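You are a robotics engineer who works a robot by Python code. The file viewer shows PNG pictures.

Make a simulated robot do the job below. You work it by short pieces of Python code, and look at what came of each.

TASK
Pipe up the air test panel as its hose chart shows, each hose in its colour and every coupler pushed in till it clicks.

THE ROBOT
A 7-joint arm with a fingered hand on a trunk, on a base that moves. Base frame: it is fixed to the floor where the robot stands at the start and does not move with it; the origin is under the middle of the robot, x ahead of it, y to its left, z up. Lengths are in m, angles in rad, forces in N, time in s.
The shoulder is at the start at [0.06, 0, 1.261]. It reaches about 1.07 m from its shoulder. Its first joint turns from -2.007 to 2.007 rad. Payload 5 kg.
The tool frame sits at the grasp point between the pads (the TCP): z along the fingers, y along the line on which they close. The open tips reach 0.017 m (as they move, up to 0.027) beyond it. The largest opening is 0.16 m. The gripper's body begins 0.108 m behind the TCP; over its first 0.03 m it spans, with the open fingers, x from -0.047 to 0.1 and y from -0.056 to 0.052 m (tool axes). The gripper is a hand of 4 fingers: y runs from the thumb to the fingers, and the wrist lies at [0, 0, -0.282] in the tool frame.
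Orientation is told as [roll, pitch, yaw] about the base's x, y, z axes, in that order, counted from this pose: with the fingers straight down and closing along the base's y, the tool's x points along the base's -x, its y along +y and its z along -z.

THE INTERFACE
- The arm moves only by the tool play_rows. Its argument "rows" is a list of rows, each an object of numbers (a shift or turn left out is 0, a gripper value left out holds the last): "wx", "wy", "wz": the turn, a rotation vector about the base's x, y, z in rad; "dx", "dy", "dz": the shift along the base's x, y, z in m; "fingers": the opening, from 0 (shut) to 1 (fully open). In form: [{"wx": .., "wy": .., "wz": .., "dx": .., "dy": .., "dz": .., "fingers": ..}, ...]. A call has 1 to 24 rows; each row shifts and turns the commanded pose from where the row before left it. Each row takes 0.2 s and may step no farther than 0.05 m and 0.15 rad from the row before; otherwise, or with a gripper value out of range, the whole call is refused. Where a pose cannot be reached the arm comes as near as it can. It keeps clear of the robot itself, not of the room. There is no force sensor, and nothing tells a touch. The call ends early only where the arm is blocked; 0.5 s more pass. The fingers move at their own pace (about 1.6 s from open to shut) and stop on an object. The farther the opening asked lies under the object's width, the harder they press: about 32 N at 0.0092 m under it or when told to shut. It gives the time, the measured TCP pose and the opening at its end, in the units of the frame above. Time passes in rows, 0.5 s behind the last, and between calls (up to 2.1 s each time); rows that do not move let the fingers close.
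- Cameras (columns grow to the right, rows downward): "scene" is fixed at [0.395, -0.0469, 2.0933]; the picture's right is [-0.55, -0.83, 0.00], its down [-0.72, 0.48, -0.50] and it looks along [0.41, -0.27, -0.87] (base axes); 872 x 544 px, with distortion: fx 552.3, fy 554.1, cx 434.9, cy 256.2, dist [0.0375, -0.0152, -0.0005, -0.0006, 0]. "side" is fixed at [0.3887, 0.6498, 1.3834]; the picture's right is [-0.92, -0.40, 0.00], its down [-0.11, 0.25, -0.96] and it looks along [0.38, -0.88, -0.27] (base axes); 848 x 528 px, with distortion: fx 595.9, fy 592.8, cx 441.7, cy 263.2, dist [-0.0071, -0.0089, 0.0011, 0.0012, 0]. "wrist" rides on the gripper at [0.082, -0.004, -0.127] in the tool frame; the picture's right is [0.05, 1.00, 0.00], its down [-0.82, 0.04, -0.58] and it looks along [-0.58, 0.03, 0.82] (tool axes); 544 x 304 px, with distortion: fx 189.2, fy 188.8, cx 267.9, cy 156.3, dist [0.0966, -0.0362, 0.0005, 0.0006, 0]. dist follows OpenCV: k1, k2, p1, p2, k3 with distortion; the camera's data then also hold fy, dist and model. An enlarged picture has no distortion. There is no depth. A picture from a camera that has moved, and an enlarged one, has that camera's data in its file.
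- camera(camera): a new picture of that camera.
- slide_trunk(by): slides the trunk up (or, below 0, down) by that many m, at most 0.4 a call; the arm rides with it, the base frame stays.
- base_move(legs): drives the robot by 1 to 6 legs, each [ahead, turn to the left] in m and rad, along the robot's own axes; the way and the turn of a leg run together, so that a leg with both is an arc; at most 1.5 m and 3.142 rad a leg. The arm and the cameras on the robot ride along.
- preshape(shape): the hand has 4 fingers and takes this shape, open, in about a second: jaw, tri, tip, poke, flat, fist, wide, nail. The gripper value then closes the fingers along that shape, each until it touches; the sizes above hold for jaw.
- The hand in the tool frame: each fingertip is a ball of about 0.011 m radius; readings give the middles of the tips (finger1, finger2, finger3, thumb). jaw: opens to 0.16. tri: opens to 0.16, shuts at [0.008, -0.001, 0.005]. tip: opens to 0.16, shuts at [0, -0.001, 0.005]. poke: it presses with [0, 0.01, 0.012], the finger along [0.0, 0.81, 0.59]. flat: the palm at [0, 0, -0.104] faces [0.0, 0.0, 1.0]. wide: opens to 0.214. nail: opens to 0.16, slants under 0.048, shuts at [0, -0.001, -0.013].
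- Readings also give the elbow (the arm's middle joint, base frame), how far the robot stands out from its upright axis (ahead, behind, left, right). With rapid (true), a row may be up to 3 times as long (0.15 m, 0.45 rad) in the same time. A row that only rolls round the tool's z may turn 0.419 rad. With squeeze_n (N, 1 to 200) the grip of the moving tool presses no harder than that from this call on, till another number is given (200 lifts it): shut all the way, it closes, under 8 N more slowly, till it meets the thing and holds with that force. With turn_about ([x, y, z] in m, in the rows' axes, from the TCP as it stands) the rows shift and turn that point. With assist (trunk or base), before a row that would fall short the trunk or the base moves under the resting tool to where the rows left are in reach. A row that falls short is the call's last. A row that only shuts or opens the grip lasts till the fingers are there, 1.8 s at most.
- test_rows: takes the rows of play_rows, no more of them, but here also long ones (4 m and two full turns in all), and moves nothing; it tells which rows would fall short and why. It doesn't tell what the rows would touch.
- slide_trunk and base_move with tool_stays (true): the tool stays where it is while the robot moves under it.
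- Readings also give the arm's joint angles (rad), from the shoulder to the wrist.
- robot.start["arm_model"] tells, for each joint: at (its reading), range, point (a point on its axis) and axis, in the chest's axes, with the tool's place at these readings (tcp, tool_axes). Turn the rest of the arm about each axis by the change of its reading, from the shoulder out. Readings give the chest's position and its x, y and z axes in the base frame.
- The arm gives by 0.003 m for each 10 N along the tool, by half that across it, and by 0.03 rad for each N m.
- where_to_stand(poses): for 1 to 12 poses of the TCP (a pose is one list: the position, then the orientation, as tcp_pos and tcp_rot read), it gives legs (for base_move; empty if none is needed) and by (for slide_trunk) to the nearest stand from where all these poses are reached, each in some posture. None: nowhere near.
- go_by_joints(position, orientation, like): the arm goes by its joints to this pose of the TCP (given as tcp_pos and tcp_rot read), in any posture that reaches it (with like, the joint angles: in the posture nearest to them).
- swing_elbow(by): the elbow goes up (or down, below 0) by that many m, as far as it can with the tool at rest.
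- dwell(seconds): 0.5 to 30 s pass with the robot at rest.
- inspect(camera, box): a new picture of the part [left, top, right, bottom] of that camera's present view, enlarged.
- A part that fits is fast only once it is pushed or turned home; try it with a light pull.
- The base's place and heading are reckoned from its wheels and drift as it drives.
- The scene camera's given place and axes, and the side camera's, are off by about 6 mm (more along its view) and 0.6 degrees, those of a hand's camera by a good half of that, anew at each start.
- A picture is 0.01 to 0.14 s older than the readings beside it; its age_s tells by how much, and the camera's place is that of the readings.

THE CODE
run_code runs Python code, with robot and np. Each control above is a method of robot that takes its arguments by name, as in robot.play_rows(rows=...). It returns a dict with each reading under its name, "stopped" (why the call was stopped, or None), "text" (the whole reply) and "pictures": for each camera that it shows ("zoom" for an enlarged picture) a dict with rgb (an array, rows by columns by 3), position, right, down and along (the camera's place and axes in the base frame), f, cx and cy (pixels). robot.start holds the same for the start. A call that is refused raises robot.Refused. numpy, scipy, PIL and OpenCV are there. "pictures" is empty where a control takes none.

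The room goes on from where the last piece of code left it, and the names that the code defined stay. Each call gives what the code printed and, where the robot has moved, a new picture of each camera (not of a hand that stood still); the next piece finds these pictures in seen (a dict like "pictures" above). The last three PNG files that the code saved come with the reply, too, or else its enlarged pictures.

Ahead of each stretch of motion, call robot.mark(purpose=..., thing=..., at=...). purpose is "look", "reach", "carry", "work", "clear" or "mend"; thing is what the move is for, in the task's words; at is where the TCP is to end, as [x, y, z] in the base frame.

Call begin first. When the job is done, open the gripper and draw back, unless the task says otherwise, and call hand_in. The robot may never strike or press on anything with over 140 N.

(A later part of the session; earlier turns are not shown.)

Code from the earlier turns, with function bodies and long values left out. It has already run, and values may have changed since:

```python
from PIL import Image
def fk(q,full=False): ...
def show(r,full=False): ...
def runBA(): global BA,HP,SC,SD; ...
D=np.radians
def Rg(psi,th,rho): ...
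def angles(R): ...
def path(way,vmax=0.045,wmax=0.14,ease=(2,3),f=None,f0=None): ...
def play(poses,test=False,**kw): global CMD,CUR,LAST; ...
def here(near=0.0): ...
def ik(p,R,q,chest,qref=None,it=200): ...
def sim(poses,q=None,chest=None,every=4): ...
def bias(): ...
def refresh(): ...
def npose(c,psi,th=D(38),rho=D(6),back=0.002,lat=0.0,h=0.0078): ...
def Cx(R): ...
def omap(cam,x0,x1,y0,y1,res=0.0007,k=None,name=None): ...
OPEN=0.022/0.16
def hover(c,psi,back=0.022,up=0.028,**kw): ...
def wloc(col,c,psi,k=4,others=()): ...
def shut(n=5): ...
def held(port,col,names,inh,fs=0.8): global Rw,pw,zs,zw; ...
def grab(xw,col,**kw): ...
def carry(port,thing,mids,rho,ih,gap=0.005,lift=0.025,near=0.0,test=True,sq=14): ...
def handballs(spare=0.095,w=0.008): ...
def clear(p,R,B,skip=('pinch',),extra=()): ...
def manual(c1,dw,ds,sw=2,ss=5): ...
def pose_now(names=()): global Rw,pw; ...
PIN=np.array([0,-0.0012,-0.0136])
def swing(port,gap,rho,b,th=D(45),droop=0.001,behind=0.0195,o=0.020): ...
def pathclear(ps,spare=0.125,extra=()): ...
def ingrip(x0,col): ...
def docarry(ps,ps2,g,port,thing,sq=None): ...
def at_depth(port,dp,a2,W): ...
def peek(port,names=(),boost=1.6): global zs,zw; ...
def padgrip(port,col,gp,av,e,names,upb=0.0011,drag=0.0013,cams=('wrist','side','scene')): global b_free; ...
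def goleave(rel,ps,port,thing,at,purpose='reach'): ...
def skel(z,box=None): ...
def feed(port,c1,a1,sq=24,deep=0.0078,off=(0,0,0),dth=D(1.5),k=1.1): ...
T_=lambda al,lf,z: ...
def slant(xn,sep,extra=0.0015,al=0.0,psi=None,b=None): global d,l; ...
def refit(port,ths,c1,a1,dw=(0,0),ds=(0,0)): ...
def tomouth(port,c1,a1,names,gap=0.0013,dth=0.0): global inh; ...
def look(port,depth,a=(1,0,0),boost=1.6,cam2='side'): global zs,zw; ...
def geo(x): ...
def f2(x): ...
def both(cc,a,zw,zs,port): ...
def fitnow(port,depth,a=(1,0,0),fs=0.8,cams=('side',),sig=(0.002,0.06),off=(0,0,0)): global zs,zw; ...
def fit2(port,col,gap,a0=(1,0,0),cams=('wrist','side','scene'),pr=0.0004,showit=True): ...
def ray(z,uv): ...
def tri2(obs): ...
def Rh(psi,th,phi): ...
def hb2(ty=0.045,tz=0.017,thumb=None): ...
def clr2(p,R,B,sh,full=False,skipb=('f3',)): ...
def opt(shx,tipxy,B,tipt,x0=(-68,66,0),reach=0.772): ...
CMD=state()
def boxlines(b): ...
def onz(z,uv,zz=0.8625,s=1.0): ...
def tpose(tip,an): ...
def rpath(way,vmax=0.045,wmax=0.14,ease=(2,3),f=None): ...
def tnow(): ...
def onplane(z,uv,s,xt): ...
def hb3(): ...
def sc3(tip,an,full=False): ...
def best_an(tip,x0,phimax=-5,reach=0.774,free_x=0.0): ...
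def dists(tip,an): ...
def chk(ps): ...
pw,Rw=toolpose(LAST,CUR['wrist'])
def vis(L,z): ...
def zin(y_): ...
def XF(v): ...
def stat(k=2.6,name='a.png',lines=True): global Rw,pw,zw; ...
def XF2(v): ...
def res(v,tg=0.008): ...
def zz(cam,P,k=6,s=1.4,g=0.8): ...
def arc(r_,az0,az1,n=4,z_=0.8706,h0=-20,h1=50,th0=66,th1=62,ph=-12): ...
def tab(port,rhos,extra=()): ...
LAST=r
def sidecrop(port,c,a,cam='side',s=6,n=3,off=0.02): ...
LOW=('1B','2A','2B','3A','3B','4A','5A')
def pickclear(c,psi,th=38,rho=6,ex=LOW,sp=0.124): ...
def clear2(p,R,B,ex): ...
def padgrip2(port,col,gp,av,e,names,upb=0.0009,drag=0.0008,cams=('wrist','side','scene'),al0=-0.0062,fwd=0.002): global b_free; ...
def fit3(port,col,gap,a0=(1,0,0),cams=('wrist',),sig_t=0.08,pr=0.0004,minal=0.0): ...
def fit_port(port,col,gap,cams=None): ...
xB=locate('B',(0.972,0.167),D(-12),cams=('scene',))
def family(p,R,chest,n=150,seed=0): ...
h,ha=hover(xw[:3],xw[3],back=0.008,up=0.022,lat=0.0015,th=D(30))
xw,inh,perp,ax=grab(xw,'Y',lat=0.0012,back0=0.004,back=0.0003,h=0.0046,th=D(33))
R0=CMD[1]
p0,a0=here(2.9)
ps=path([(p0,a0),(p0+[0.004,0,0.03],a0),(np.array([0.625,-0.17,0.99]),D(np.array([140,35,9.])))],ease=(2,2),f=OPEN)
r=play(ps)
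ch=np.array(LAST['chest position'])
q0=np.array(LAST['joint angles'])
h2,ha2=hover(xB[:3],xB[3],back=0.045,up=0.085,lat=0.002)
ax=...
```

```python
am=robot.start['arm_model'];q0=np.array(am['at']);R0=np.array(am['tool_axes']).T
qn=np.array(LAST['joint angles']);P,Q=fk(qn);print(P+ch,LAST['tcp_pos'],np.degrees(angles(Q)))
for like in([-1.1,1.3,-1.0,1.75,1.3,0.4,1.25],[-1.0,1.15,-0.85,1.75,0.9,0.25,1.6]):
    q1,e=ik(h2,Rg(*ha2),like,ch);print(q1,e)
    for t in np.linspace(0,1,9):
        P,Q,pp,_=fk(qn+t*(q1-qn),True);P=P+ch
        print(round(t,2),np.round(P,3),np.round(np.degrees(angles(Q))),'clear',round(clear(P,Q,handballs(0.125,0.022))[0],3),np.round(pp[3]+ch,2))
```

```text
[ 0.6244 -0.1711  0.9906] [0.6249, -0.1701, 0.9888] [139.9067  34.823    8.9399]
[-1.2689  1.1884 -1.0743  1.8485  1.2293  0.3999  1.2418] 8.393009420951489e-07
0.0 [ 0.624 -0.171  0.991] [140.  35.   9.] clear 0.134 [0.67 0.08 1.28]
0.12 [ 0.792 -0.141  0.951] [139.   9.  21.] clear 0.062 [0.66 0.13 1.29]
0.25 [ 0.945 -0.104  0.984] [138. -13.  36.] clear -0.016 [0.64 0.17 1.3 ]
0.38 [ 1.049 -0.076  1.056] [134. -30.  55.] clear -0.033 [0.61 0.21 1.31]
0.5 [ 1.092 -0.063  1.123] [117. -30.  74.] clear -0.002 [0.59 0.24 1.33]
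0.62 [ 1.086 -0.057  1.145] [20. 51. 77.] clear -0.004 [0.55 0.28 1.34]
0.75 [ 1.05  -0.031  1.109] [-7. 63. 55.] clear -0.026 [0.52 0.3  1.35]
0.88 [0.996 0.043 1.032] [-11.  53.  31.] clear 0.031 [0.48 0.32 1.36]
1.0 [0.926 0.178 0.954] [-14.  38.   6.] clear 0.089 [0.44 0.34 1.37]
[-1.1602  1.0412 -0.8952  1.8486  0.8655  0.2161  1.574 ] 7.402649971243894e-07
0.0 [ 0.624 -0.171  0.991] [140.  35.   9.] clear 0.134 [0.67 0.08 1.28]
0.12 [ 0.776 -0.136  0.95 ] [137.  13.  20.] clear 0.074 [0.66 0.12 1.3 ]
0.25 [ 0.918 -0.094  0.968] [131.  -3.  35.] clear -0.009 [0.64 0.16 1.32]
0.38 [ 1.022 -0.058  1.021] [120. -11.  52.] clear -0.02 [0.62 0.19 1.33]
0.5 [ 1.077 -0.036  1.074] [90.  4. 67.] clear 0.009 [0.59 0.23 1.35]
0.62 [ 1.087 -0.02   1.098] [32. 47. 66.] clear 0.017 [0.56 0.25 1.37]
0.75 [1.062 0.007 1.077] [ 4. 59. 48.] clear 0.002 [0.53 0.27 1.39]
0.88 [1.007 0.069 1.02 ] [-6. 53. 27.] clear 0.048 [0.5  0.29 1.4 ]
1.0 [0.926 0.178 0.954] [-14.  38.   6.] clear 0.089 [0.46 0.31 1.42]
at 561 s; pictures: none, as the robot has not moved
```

```python
Bp=(np.array([0.80,0.16,0.99]),D(np.array([25,38,10.])))
psA=path([here(2.5),(np.array([0.69,0.02,1.01]),D(np.array([85,36,9.]))),Bp],ease=(2,2),wmax=0.147,vmax=0.048,f=OPEN)
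qB=sim(psA,every=3);print(pathclear(psA))
h2,ha2=hover(xB[:3],xB[3],back=0.03,up=0.06,lat=0.002)
psB=path([Bp,(h2,ha2)],ease=(0,2),wmax=0.1);print('rows on');sim(psB,qB,every=1)
for like in([-1.1,1.2,-0.95,1.75,0.9,0.25,1.6],):
    q1,e=ik(h2,Rg(*ha2),like,ch);print(q1,e)
    for t in np.linspace(0,1,7):
        P,Q,pp,_=fk(qB+t*(q1-qB),True);P=P+ch
        print(round(t,2),np.round(P,3),np.round(np.degrees(angles(Q))),'clear',round(clear(P,Q,handballs(0.125,0.022))[0],3),np.round(pp[3]+ch,2))
play(psA+psB,test=True);
```

```text
0 [-0.33  1.44 -1.42  1.89 -1.03 -2.47  1.66] 0.0 elbow [0.67 0.09 1.29] wrist [ 0.72 -0.3   1.22]
3 [-0.47  1.27 -1.35  2.08 -0.98 -2.37  1.98] 0.0 elbow [0.64 0.13 1.35] wrist [ 0.69 -0.24  1.23]
6 [-0.67  1.13 -1.33  2.3  -0.87 -2.16  2.28] 0.0 elbow [0.59 0.19 1.4 ] wrist [ 0.65 -0.16  1.24]
9 [-0.97  1.05 -1.33  2.47 -0.7  -1.84  2.56] 0.0 elbow [0.52 0.26 1.43] wrist [ 0.62 -0.07  1.23]
12 [-1.31  1.08 -1.31  2.49 -0.56 -1.38  2.89] 0.0 elbow [0.42 0.33 1.42] wrist [0.61 0.04 1.22]
15 [-1.42  1.01 -1.2   2.4  -0.6  -0.88  3.  ] 0.0001 elbow [0.38 0.33 1.44] wrist [0.63 0.12 1.21]
(np.float64(133.5), 15, ('f3', 'bench'))
rows on
0 [-1.36  0.96 -1.11  2.33 -0.62 -0.72  3.  ] 0.0001 elbow [0.4  0.31 1.45] wrist [0.64 0.14 1.2 ]
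1 [-1.3   0.93 -1.03  2.26 -0.63 -0.56  3.  ] 0.0001 elbow [0.41 0.3  1.46] wrist [0.66 0.16 1.19]
2 [-1.23  0.92 -0.94  2.18 -0.64 -0.41  3.  ] 0.0001 elbow [0.43 0.29 1.46] wrist [0.68 0.17 1.18]
3 [-1.15  0.91 -0.85  2.09 -0.65 -0.27  3.  ] 0.0 elbow [0.45 0.28 1.46] wrist [0.71 0.19 1.18]
4 [-1.08  0.92 -0.76  2.   -0.66 -0.13  3.  ] 0.0001 elbow [0.47 0.27 1.46] wrist [0.73 0.21 1.17]
5 [-1.    0.93 -0.68  1.9  -0.66  0.01  3.  ] 0.0001 elbow [0.49 0.26 1.45] wrist [0.75 0.22 1.16]
6 [-0.95  0.95 -0.63  1.83 -0.66  0.1   3.  ] 0.0 elbow [0.51 0.26 1.44] wrist [0.77 0.23 1.15]
7 [-0.93  0.96 -0.61  1.8  -0.66  0.14  3.  ] 0.0 elbow [0.51 0.26 1.44] wrist [0.78 0.24 1.15]
[-1.1037  1.0919 -0.8538  1.7954  0.9212  0.1933  1.5396] 1.9093586012005087e-05
0.0 [0.8  0.16 0.99] [25. 38. 10.] clear 0.134 [0.38 0.33 1.44]
0.17 [0.869 0.151 1.015] [17. 47. 16.] clear 0.136 [0.4  0.32 1.43]
0.33 [0.915 0.134 1.029] [ 8. 53. 20.] clear 0.111 [0.41 0.32 1.43]
0.5 [0.939 0.12  1.027] [-1. 55. 20.] clear 0.099 [0.43 0.32 1.42]
0.67 [0.948 0.116 1.005] [-8. 53. 18.] clear 0.101 [0.45 0.32 1.41]
0.83 [0.946 0.132 0.969] [-13.  46.  13.] clear 0.114 [0.46 0.31 1.41]
1.0 [0.941 0.174 0.929] [-14.  38.   6.] clear 0.064 [0.48 0.3  1.4 ]
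every row is in reach
fingertips at the last pose, as now bent (base frame): [[0.925, 0.053, 0.971], [0.928, 0.155, 0.939], [0.879, 0.062, 0.932], [0.938, 0.2, 0.936]]
at 561 s; pictures: scene, wrist, side
```

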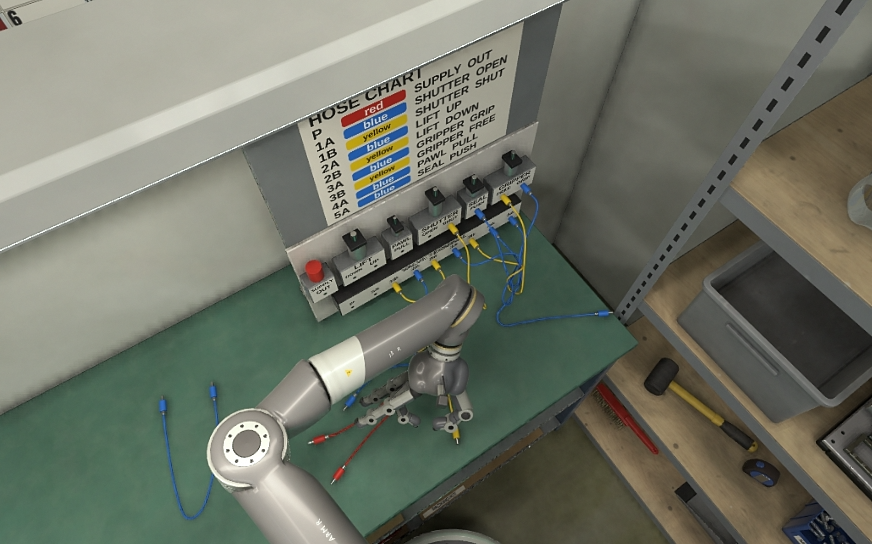

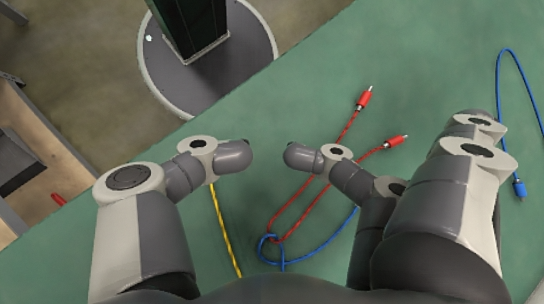

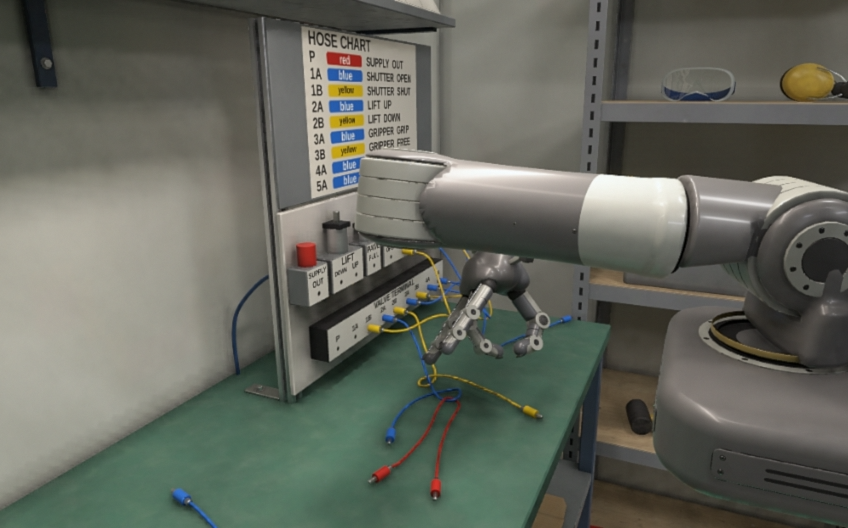

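```python
h2,ha2=hover(xB[:3],xB[3],back=0.016,up=0.026,lat=0.002)
ps=path([here(2.5),(np.array([0.72,0.02,1.01]),D(np.array([85,34,17.]))),(np.array([0.87,0.15,0.975]),D(np.array([18,37,22.]))),(h2+[-0.018,0.003,0.025],ha2+D(np.array([4,0,4.]))),(h2,ha2)],ease=(2,3),wmax=0.147,vmax=0.048,f=OPEN)
q=sim(ps,every=2);print(pathclear(ps))
g2,a2,d=npose(xB[:3],xB[3],lat=0.002,back=-0.0005,h=0.006);print(ik(g2,Rg(*a2),q,ch))
t=play(ps+[(g2,Rg(*a2),None)],test=True)
if 'every row' in t['text']:
    robot.mark(purpose='reach',thing='blue hose coupler for 1A',at=g2.tolist())
    r=play(ps);show(r);refresh();xw,z=wloc('B',xB[:3],xB[3],3.5);print(bias()*1000)
```

```text
0 [-0.33  1.44 -1.42  1.89 -1.03 -2.47  1.66] 0.0 elbow [0.67 0.09 1.29] wrist [ 0.72 -0.3   1.22]
2 [-0.4   1.32 -1.36  2.01 -0.98 -2.41  1.84] 0.0 elbow [0.65 0.11 1.34] wrist [ 0.7  -0.26  1.23]
4 [-0.52  1.2  -1.33  2.16 -0.9  -2.29  2.02] 0.0 elbow [0.63 0.15 1.38] wrist [ 0.67 -0.22  1.23]
6 [-0.68  1.13 -1.33  2.31 -0.79 -2.12  2.18] 0.0 elbow [0.59 0.19 1.4 ] wrist [ 0.65 -0.16  1.23]
8 [-0.88  1.09 -1.33  2.42 -0.67 -1.89  2.34] 0.0 elbow [0.54 0.25 1.42] wrist [ 0.63 -0.09  1.23]
10 [-1.11  1.11 -1.32  2.46 -0.54 -1.6   2.53] 0.0 elbow [0.48 0.3  1.41] wrist [ 0.63 -0.02  1.22]
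12 [-1.32  1.17 -1.29  2.42 -0.49 -1.24  2.75] 0.0001 elbow [0.42 0.34 1.39] wrist [0.64 0.06 1.21]
14 [-1.42  1.19 -1.23  2.28 -0.63 -0.8   3.  ] 0.0001 elbow [0.39 0.36 1.38] wrist [0.66 0.14 1.19]
16 [-1.26  1.   -0.95  2.07 -0.82 -0.2   3.  ] 0.0001 elbow [0.43 0.31 1.44] wrist [0.71 0.21 1.18]
18 [-1.03  0.95 -0.68  1.88 -0.8   0.09  3.  ] 0.0001 elbow [0.49 0.27 1.44] wrist [0.75 0.24 1.15]
20 [-0.92  1.03 -0.61  1.75 -0.66  0.12  3.  ] 0.0001 elbow [0.52 0.27 1.42] wrist [0.79 0.24 1.12]
21 [-0.91  1.05 -0.61  1.73 -0.61  0.11  3.  ] 0.0001 elbow [0.53 0.26 1.41] wrist [0.79 0.24 1.12]
(np.float64(29.6), 21, ('f3', 'bench'))
(array([-0.8615,  1.1284, -0.5898,  1.6533, -0.5998,  0.0972,  3.002 ]), np.float64(6.667257405861445e-05))
every row is in reach
fingertips at the last pose, as now bent (base frame): [[0.956, 0.045, 0.909], [0.96, 0.147, 0.878], [0.911, 0.054, 0.871], [0.97, 0.192, 0.874]]
t 565.7 stop None tcp [0.953  0.1696 0.8935] rot [0.133 0.661 2.972] w 0.0226
 tips [[0.0293, 0.1245, -0.0152], [0.0007, 0.0222, -0.0118], [-0.0308, 0.1234, -0.0123], [0.0, -0.0239, -0.0146]]
 q [-0.935, 1.082, -0.649, 1.728, -0.264, 0.093, 2.698] elbow [0.5221, 0.2753, 1.4007] chest [0.233, 0.0001, 1.2481]
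coupler [0.9738 0.1671 0.8674] -14.007897307844702 3.7442072661930683e-05 [270]
[1.6088 1.4999 0.9319]
at 566 s; pictures: scene, wrist, side, a.png
```

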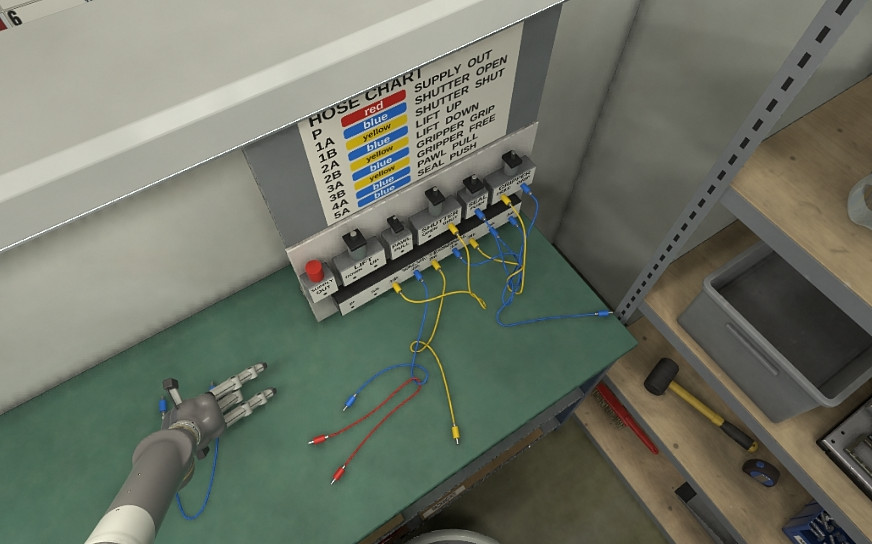

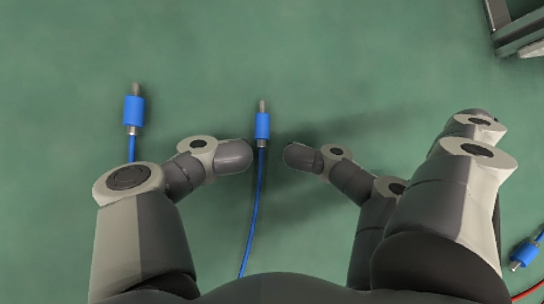

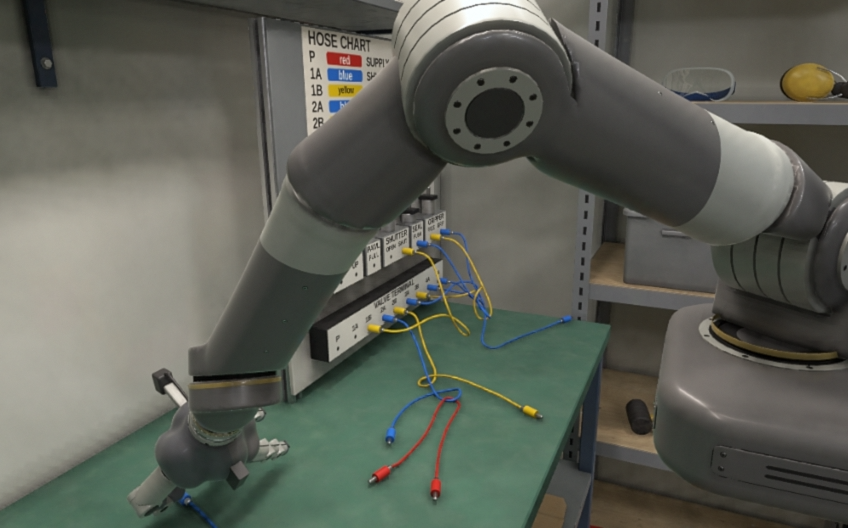

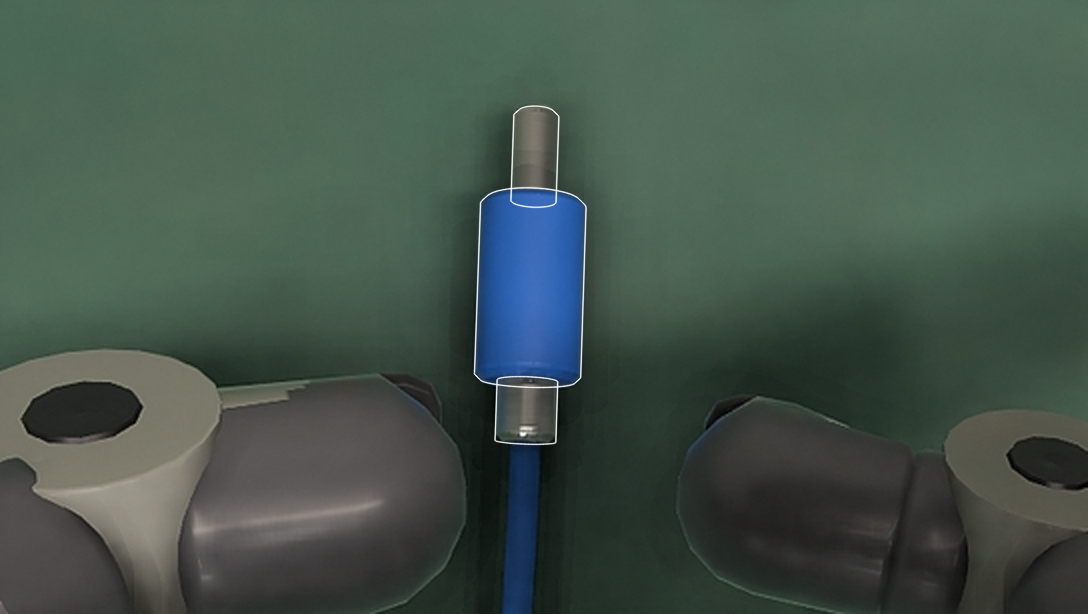

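```python
xw,inh,perp,ax=grab(xw,'B',lat=0.0015,back0=0.008,back=-0.0003,h=0.0052)
if -0.0022<perp<-0.0003 and abs(ax)<0.002 and abs(inh[0][1])<0.0032:
    shut(6);inh=ingrip(xw,'B');print(inh,LAST['fingertips'])
```

```text
q end [-0.8792  1.1536 -0.619   1.631  -0.2654  0.0978  2.6926] 1.3449467667213343e-05
t 567.3 stop None tcp [0.9767 0.1682 0.8662] rot [0.137 0.66  2.976] w 0.0226
 tips [[0.0293, 0.1245, -0.0152], [0.0007, 0.0222, -0.0118], [-0.0308, 0.1234, -0.0123], [0.0, -0.0239, -0.0146]]
 q [-0.88, 1.159, -0.623, 1.628, -0.25, 0.101, 2.683] elbow [0.5474, 0.2672, 1.3709] chest [0.2331, 0.0003, 1.2481]
coupler [0.9753 0.1673 0.8674] -14.572929084747585 3.573200531246293e-05 [324]
in hand mm [ 0.2593  1.1845 -2.3955] [0.7872 0.0036 0.6167] tcp z 0.8652382449468978 cmd-meas [-0.8993  1.0898  1.8937] [-14.363   38.0539   6.1799]
below TCP mm -2.0456168129658594 ahead mm -1.2688677406944846
width 0.005 t 569.0
in hand [-0.7987 -2.7065 -0.4271] [ 0.7897 -0.      0.6135]
(array([-0.0013, -0.0027,  0.0008]), array([0.8306, 0.012 , 0.5569])) [[0.0295, 0.1084, -0.0014], [0.0002, 0.0118, -0.0123], [-0.0302, 0.1142, -0.0058], [0.0001, -0.0179, -0.0141]]
at 569 s; pictures: scene, wrist, side, a.png
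```

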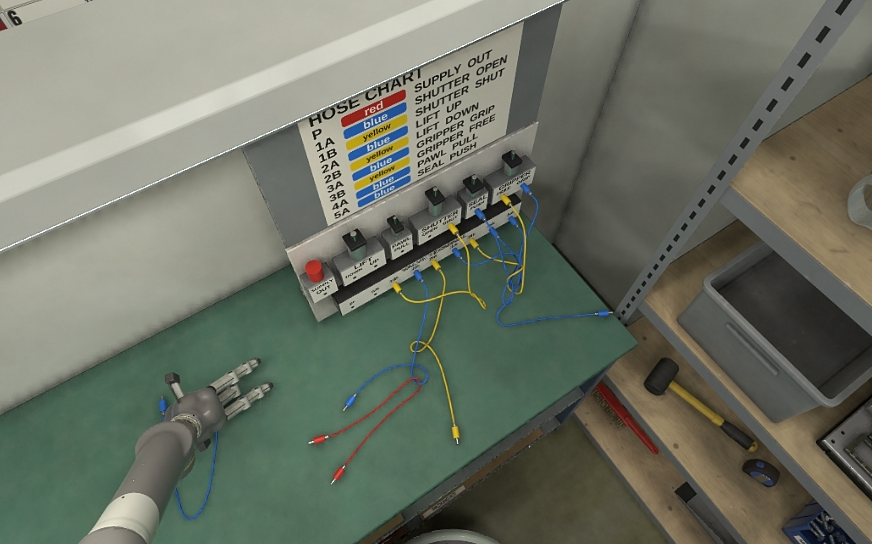

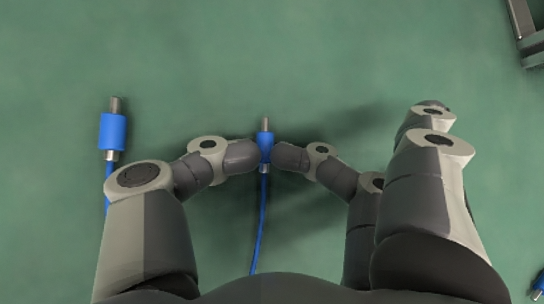

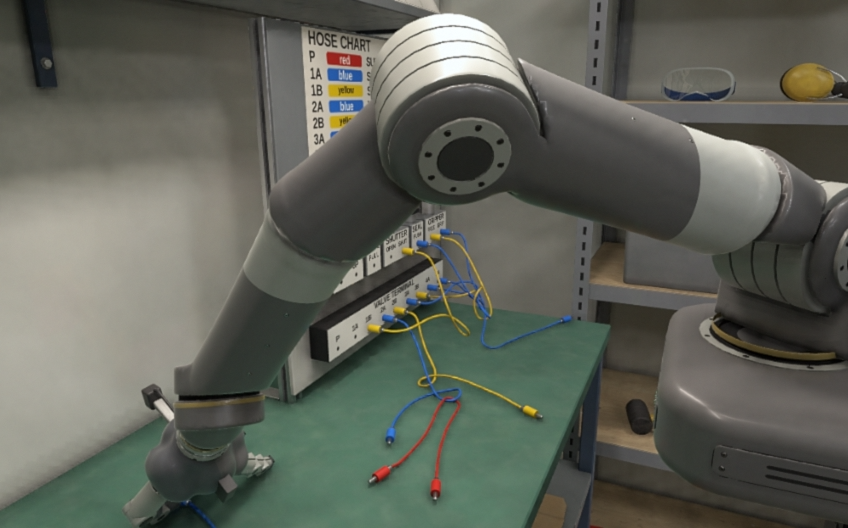

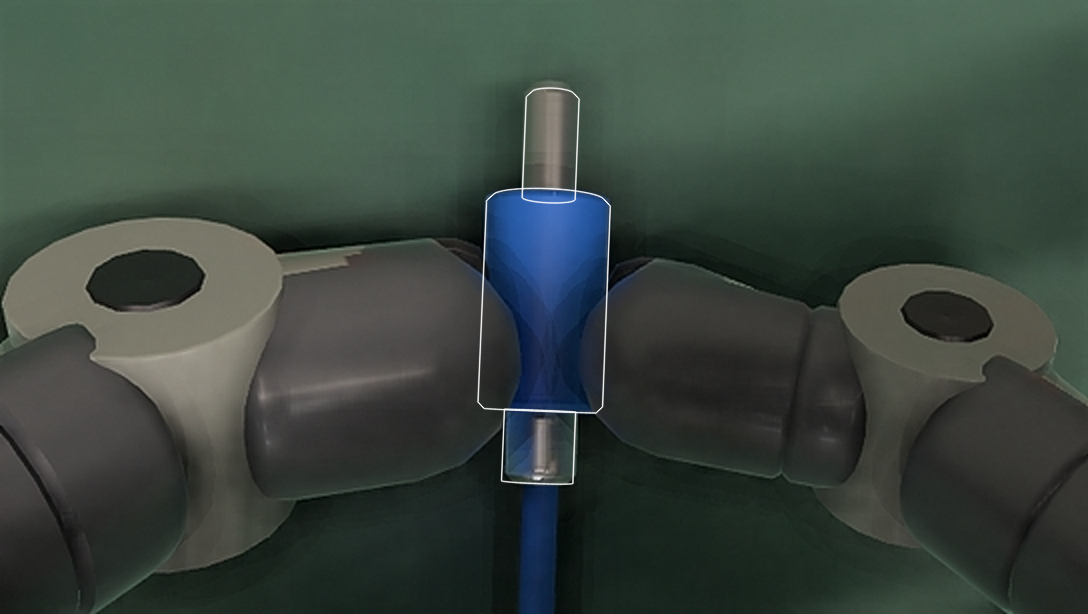

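```python
ps,ps2,g=carry('1A','',[([0.90,0.05,0.975],[-12,35,22]),([0.876,-0.13,0.985],[-5,34,33]),([0.874,-0.225,0.962],[0,34,35.5])],D(35.5),inh,near=-0.2)
sim(ps+ps2,every=3);print(pathclear(ps[4:]+ps2,0.095,LOW),pathclear(ps[4:]+ps2,0.112,LOW))
t=play(ps+ps2,test=True)
if 'every row' in t['text']:
    robot.mark(purpose='carry',thing='blue hose coupler to port 1A',at=(g+[0.011,0,0]).tolist())
    r=play(ps[:5]);assert not r['stopped'] and r['width']>0.002
    r=play(ps[5:],squeeze_n=9);show(r);assert not r['stopped'] and r['width']>0.002
    r=play(ps2);show(r)
    c1,a1=held('1A','B',['P'],inh);sidecrop('1A',c1,a1)
```

```text
14 5
0 [-0.88  1.13 -0.62  1.64 -0.26  0.11  2.67] 0.0001 elbow [0.54 0.27 1.38] wrist [0.81 0.23 1.1 ]
3 [-0.94  0.96 -0.68  1.82 -0.35  0.19  2.57] 0.0 elbow [0.51 0.26 1.45] wrist [0.78 0.21 1.16]
6 [-0.98  0.9  -0.82  2.   -0.47  0.17  2.47] 0.0 elbow [0.5  0.25 1.47] wrist [0.75 0.14 1.19]
9 [-0.9   0.98 -0.98  2.13 -0.51 -0.12  2.45] 0.0 elbow [0.52 0.24 1.44] wrist [0.73 0.03 1.18]
12 [-0.7   1.19 -1.07  2.14 -0.39 -0.56  2.43] 0.0 elbow [0.6  0.21 1.38] wrist [ 0.72 -0.09  1.15]
15 [-0.61  1.21 -1.03  2.03 -0.45 -0.52  2.45] 0.0 elbow [0.61 0.19 1.37] wrist [ 0.75 -0.11  1.14]
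18 [-0.59  1.21 -1.02  1.97 -0.49 -0.48  2.46] 0.0 elbow [0.62 0.18 1.37] wrist [ 0.76 -0.11  1.14]
(np.float64(9.6), 14, ('f1', 'term')) (np.float64(6.0), 14, ('f1', 'pawl'))
every row is in reach
fingertips at the last pose, as now bent (base frame): [[0.945, -0.322, 1.022], [0.913, -0.249, 0.961], [0.892, -0.345, 1.003], [0.912, -0.225, 0.945]]
t 573.5 stop None tcp [ 0.8795 -0.243   0.9492] rot [ 0.708  0.465 -2.764] w 0.0034
 tips [[0.0299, 0.0976, 0.0031], [0.0005, 0.0106, -0.0108], [-0.0299, 0.1049, 0.0006], [0.0001, -0.0179, -0.0141]]
 q [-0.618, 1.173, -1.016, 2.1, -0.346, -0.55, 2.334] elbow [0.6101, 0.1827, 1.3783] chest [0.2332, -0.0, 1.2477]
t 575.0 stop None tcp [ 0.9199 -0.2453  0.945 ] rot [ 0.71   0.464 -2.761] w 0.0036
 tips [[0.0301, 0.1038, -0.0002], [0.0005, 0.0106, -0.0108], [-0.0303, 0.1118, -0.004], [0.0001, -0.0179, -0.0141]]
 q [-0.557, 1.164, -0.969, 1.977, -0.41, -0.447, 2.321] elbow [0.6168, 0.1652, 1.3804] chest [0.2332, 0.0001, 1.2477]
P [ -2.5 -14.1] | 
tip-hole mm [-5.8386  1.7967  1.7441] axis [0.9882 0.1026 0.1136] in hand [-1.0254 -2.3127  0.7057] [ 0.9052 -0.0069  0.425 ] cmd-meas [1.253  0.4635 1.3752] pnp 1.2
at 575 s; pictures: scene, wrist, side, a.png, b.png
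```

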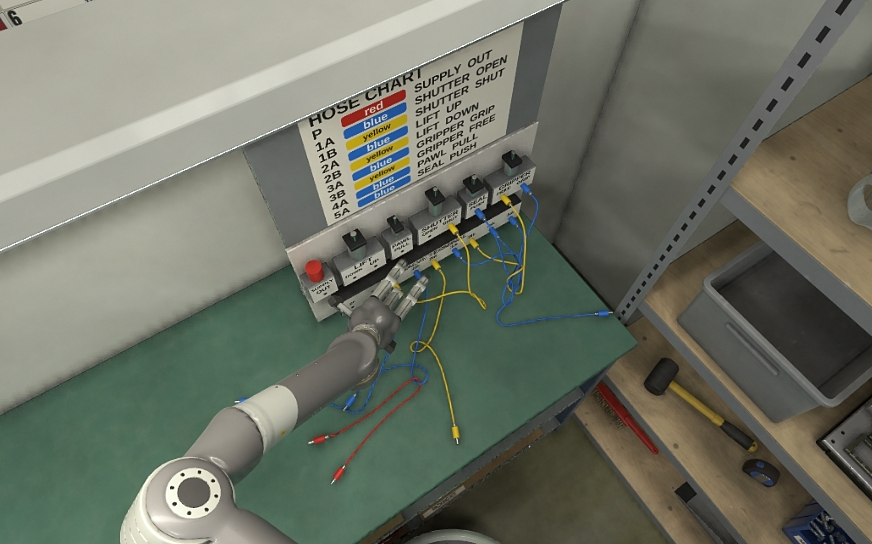

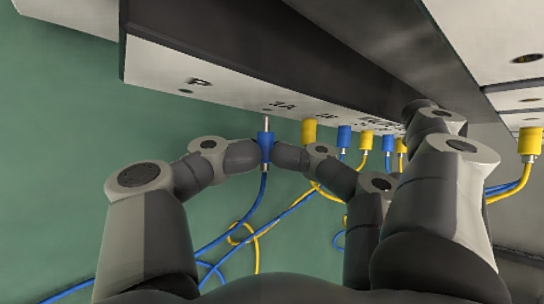

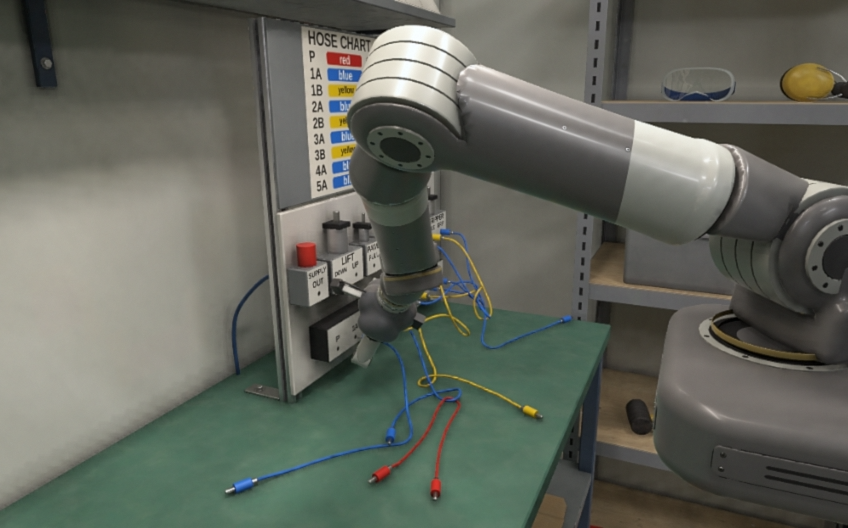

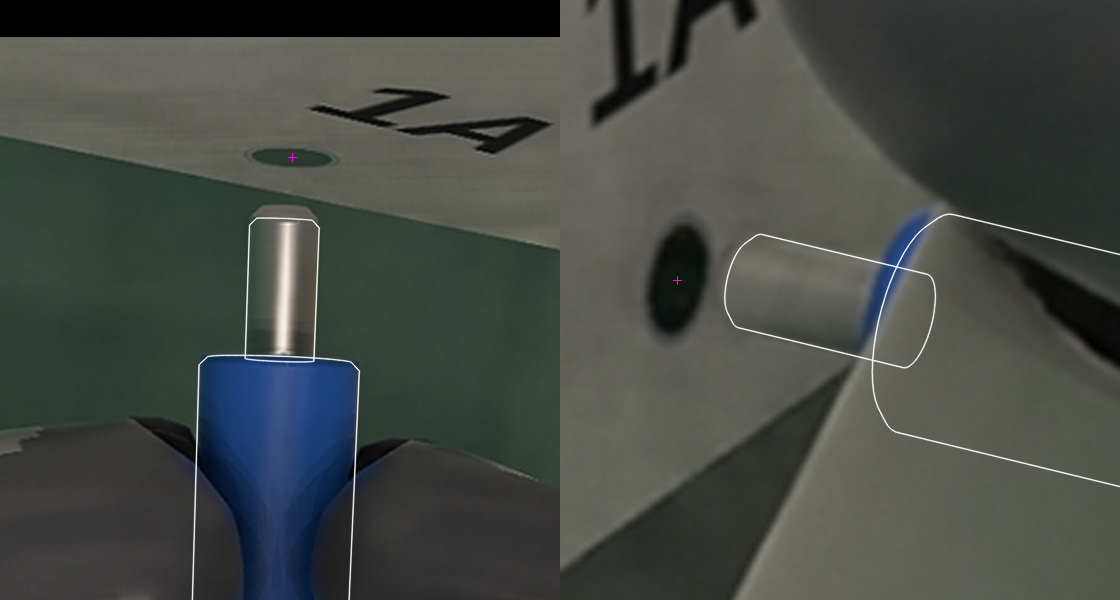

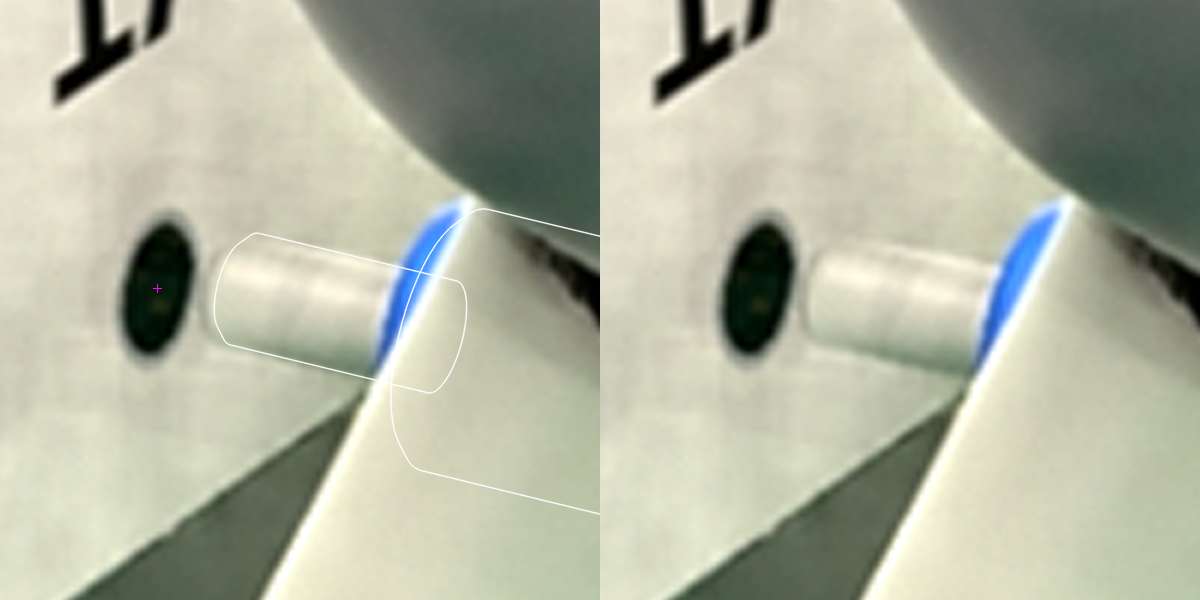

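```python
tip=manual(c1+a1*0.024,(0,0),(-7,4));av=Rw@np.array([np.cos(D(28.5)),-0.005,np.sin(D(28.5))]);av/=np.linalg.norm(av);c2=tip-av*0.024
print((tip-HP['1A'])*1000,av,Rw.T@(c2-pw)*1000)
c1,a1=tomouth('1A',c2,av,['P'],gap=0.0014,dth=D(-1.0));sidecrop('1A',c1,a1)
```

```text
shift mm [ 0.2646  0.1082 -0.2098] resid px [-2.3177 -2.9964  2.6202 -0.939 ]
[-5.574   1.9048  1.5343] [0.9954 0.0673 0.0675] [-0.2312 -2.5655 -0.3079]
clear (np.float64(0.009580510315944412), 'f1', 'pawl')
t 575.7 stop None tcp [ 0.9236 -0.2463  0.9448] rot [ 0.705  0.453 -2.773] w 0.0036
 tips [[0.0301, 0.1038, -0.0002], [0.0005, 0.0106, -0.0108], [-0.0303, 0.1118, -0.004], [0.0001, -0.0179, -0.0141]]
 q [-0.545, 1.155, -0.955, 1.957, -0.442, -0.408, 2.32] elbow [0.6223, 0.1599, 1.382] chest [0.2333, -0.0, 1.2477]
[ 0.8445 32.3495 35.4971]
P [ -0.7 -15.2] | 
cmd-meas [ 1.8898 -0.2491  1.0806]
tip-hole mm [-2.0312  0.5871  0.1777] axis [0.9969 0.0578 0.0538]
at 576 s; pictures: scene, wrist, side, a.png, b.png
```

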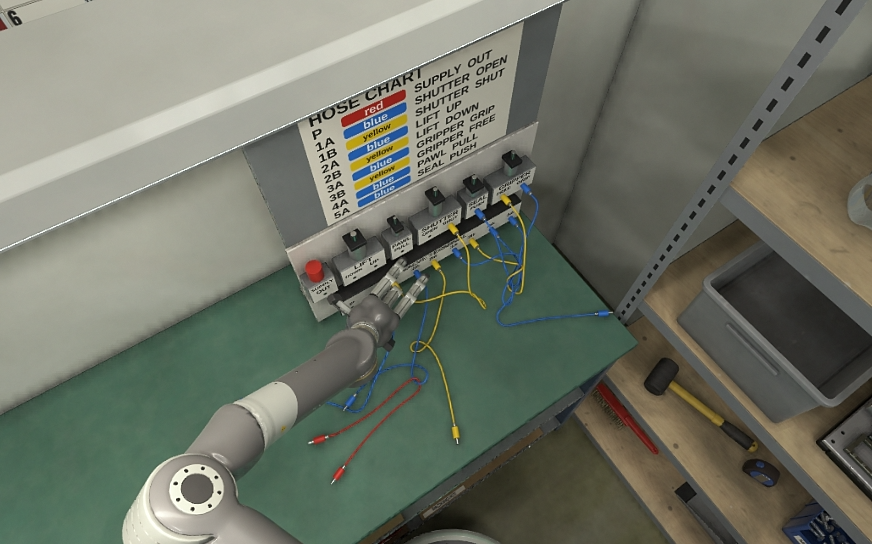

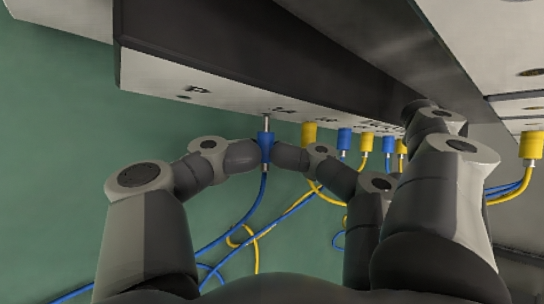

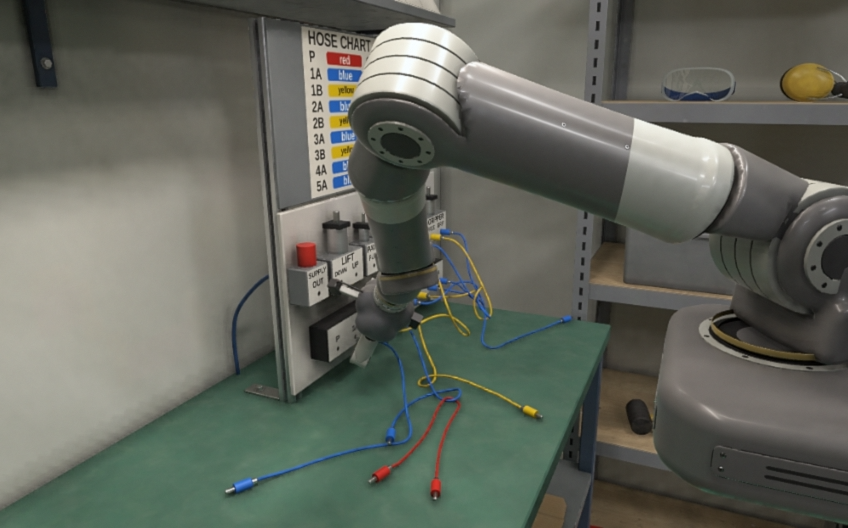

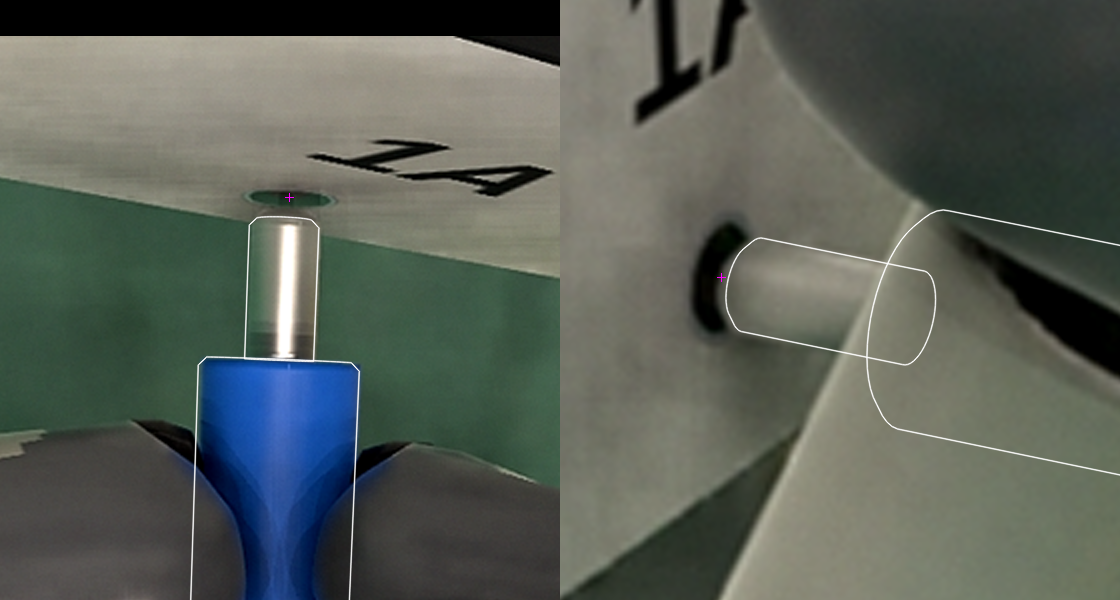

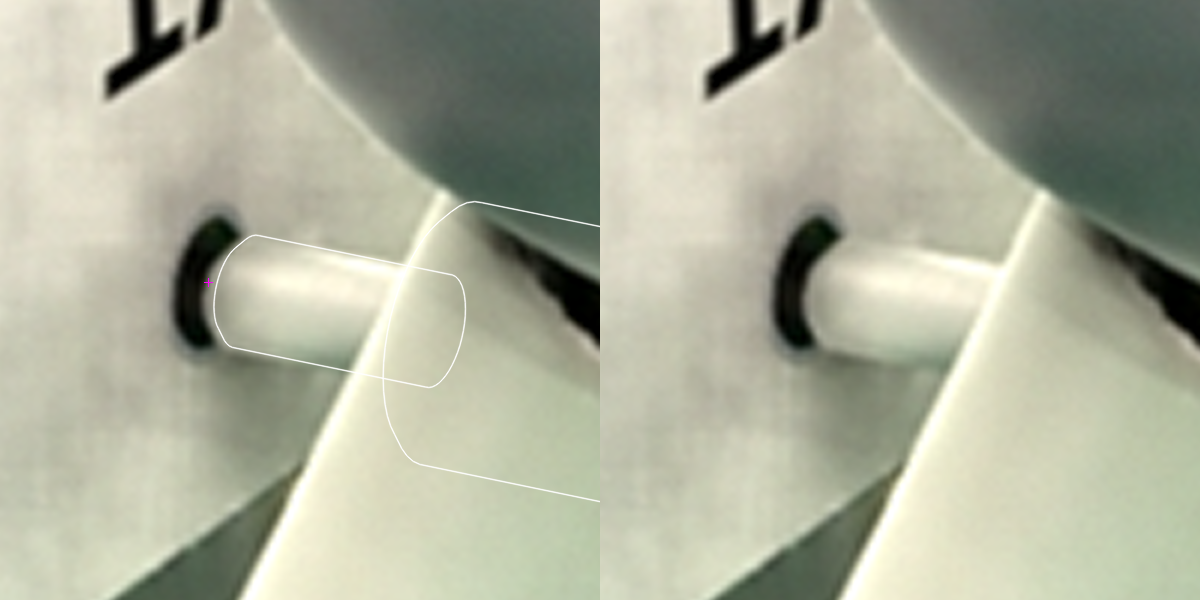

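```python
c2=manual(c1,(-1,-2),(-3,3));print((c2+a1*0.024-HP['1A'])*1000)
feed('1A',c2,a1,sq=22,deep=0.0072,dth=D(1.5),k=1.0)
pose_now(['P']);c=pw+Rw@inh[0];print((c+(c2-c1)+a1*0.024-HP['1A'])*1000)
look('1A',0.005)
```

```text
shift mm [ 0.203  -0.001  -0.2241] resid px [-0.3926 -0.3769  0.3298 -0.2008]
[-1.8282  0.5862 -0.0464]
t 577.9 stop None tcp [ 0.9322 -0.2453  0.9454] rot [ 0.707  0.471 -2.756] w 0.0031
 tips [[0.0297, 0.0951, 0.0039], [0.0005, 0.0106, -0.0108], [-0.0296, 0.0968, 0.0026], [-0.0003, -0.017, -0.0127]]
 q [-0.539, 1.168, -0.96, 1.944, -0.428, -0.433, 2.328] elbow [0.6223, 0.1611, 1.377] chest [0.2329, 0.0001, 1.2479]
P [ -3.5 -19. ] | 
cmd-meas [2.5285 0.5771 1.7832]
[6.5512 0.7575 0.7874]
in hand [-1.07   -2.9322 -1.5969]
at 578 s; pictures: scene, wrist, side, a.png
```

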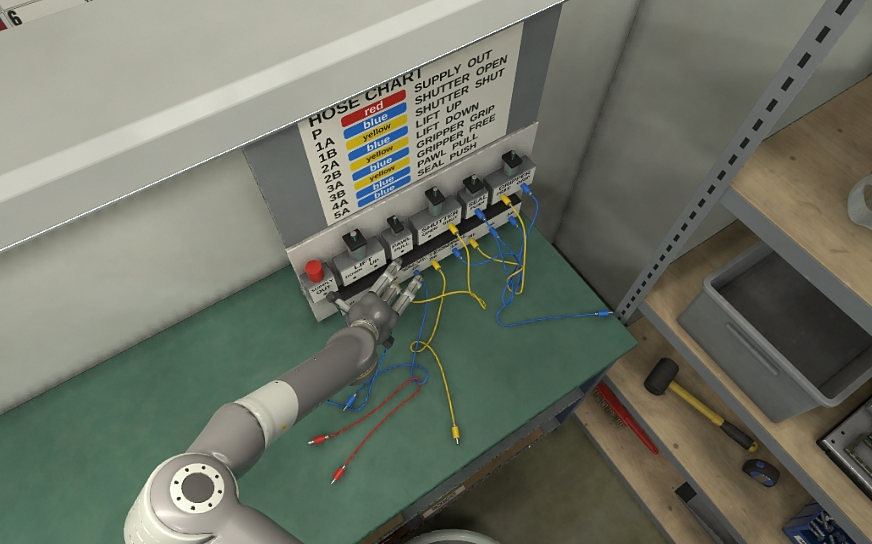

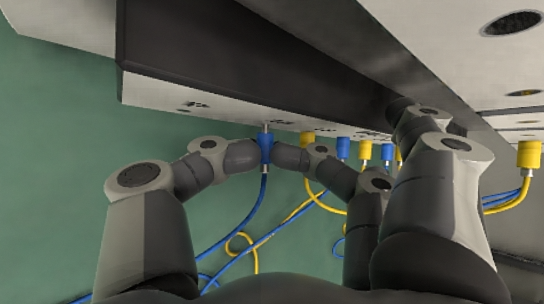

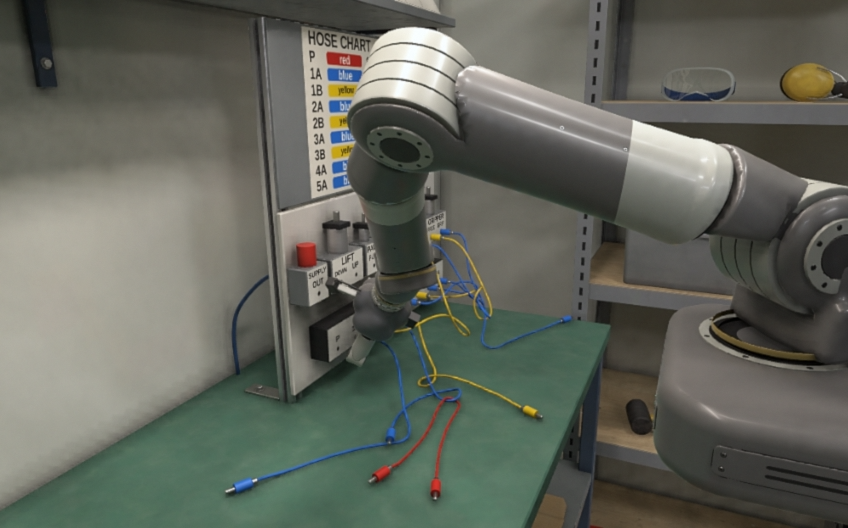

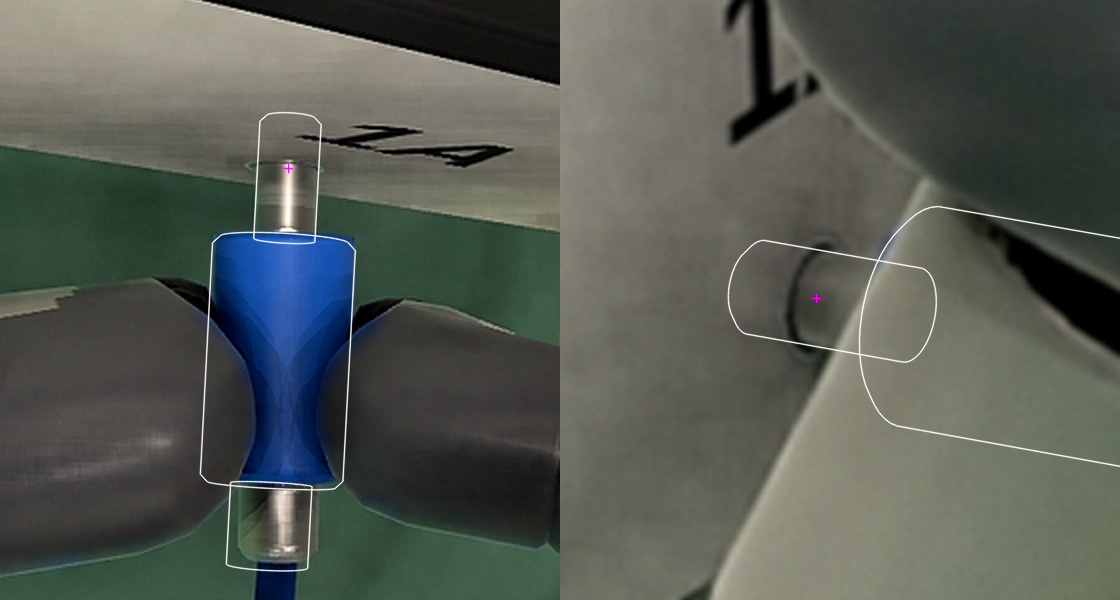

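```python
tab('1A',(33,34,35,36,37),('1B',))
b=np.array([0.0012,0.0005,0.0012])
ps=swing('1A',0.0065,D(35.5),b,th=D(50),droop=0.0015,behind=0.0185)
print(len(ps),[pathclear([(p-b,R,f)],0.124,('1B',)) for p,R,f in ps])
```

```text
nail stage (TCP 19 mm out): th 26,32,38 x spare .097,.11,.125
33 [[-15, -15, -15], [2, 2, -1], [8, 8, 2]]
34 [[-15, -15, -15], [2, 2, -2], [9, 7, 1]]
35 [[-15, -15, -15], [2, 2, -3], [10, 6, -1]]
36 [[-15, -15, -15], [2, 2, -3], [11, 5, -2]]
37 [[-15, -15, -15], [2, 2, -4], [11, 4, -3]]
pad stage: th 45,52,60,68
33 [[2, 12, 4], [6, 12, 5], [8, 13, 4], [3, 11, 5]]
34 [[4, 11, 2], [7, 11, 3], [8, 11, 3], [3, 11, 3]]
35 [[5, 10, 1], [8, 10, 2], [8, 10, 1], [3, 10, 2]]
36 [[6, 9, 0], [10, 9, 0], [8, 9, 0], [3, 9, 1]]
37 [[8, 8, -1], [11, 8, -1], [8, 8, -1], [3, 8, 0]]
5 [(np.float64(-5.5), 0, ('f1', 'pawl')), (np.float64(-3.9), 0, ('f1', 'pawl')), (np.float64(0.6), 0, ('nail1', 'pawl')), (np.float64(3.9), 0, ('f1', 'pawl')), (np.float64(5.6), 0, ('f1', 'pawl'))]
at 578 s; pictures: none, as the robot has not moved
```

```python
p0,a0=here();aR=np.array([a0[0],a0[1]+D(1.5),D(32.5)]);cw=pw+Rw@inh[0];pR=p0+(CMD[1]-Rg(*aR))@inh[0]-[0.0015,0,0]
aP=np.array([0,D(50),D(34.5)]);gP=HP['1A']+[-0.0065-0.0185,0,-0.0015]-Rg(*aP)@PIN+b
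ps=[(pR,Rg(*aR),0.019/0.16)]+path([(pR,aR),((pR+gP)/2,np.array([a0[0]/2,(aR[1]+aP[1])/2,D(32.8)])),(gP,aP)],vmax=0.007,wmax=0.09,ease=(1,1),f=0.019/0.16)
print([pathclear([(p-b,R,f)],0.123,('1B',))[0] for p,R,f in ps])
r=play(ps);show(r)
FC=('wrist','side');pose_now(['P']);gp,av,e=fit_port('1A','B',0.0065)
```

```text
[np.float64(-1.6), np.float64(0.4), np.float64(4.4), np.float64(7.3), np.float64(7.7)]
t 579.3 stop None tcp [ 0.9359 -0.2496  0.9376] rot [ 0.818  0.685 -2.55 ] w 0.0187
 tips [[0.0295, 0.1227, -0.0127], [-0.0003, 0.0198, -0.0108], [-0.0298, 0.1223, -0.0135], [0.0002, -0.0228, -0.0143]]
 q [-0.524, 1.333, -0.983, 2.03, 0.073, -0.956, 2.292] elbow [0.6389, 0.1657, 1.3169] chest [0.2329, 0.0004, 1.2486]
P [  0.4 -21.9] | 
cmd-meas [0.6755 1.1203 1.0595]
gap 5.9 yaw 1.7 pitch 3.6 inplane 3.9| pinch-axis up -0.4 y -0.3 along -5.9| pinch-hole [-23.6975  -0.759   -2.1256] nuis [-0.2643  0.0115  0.0124  0.0046] [416, 166]
at 579 s; pictures: scene, wrist, side, a.png
```

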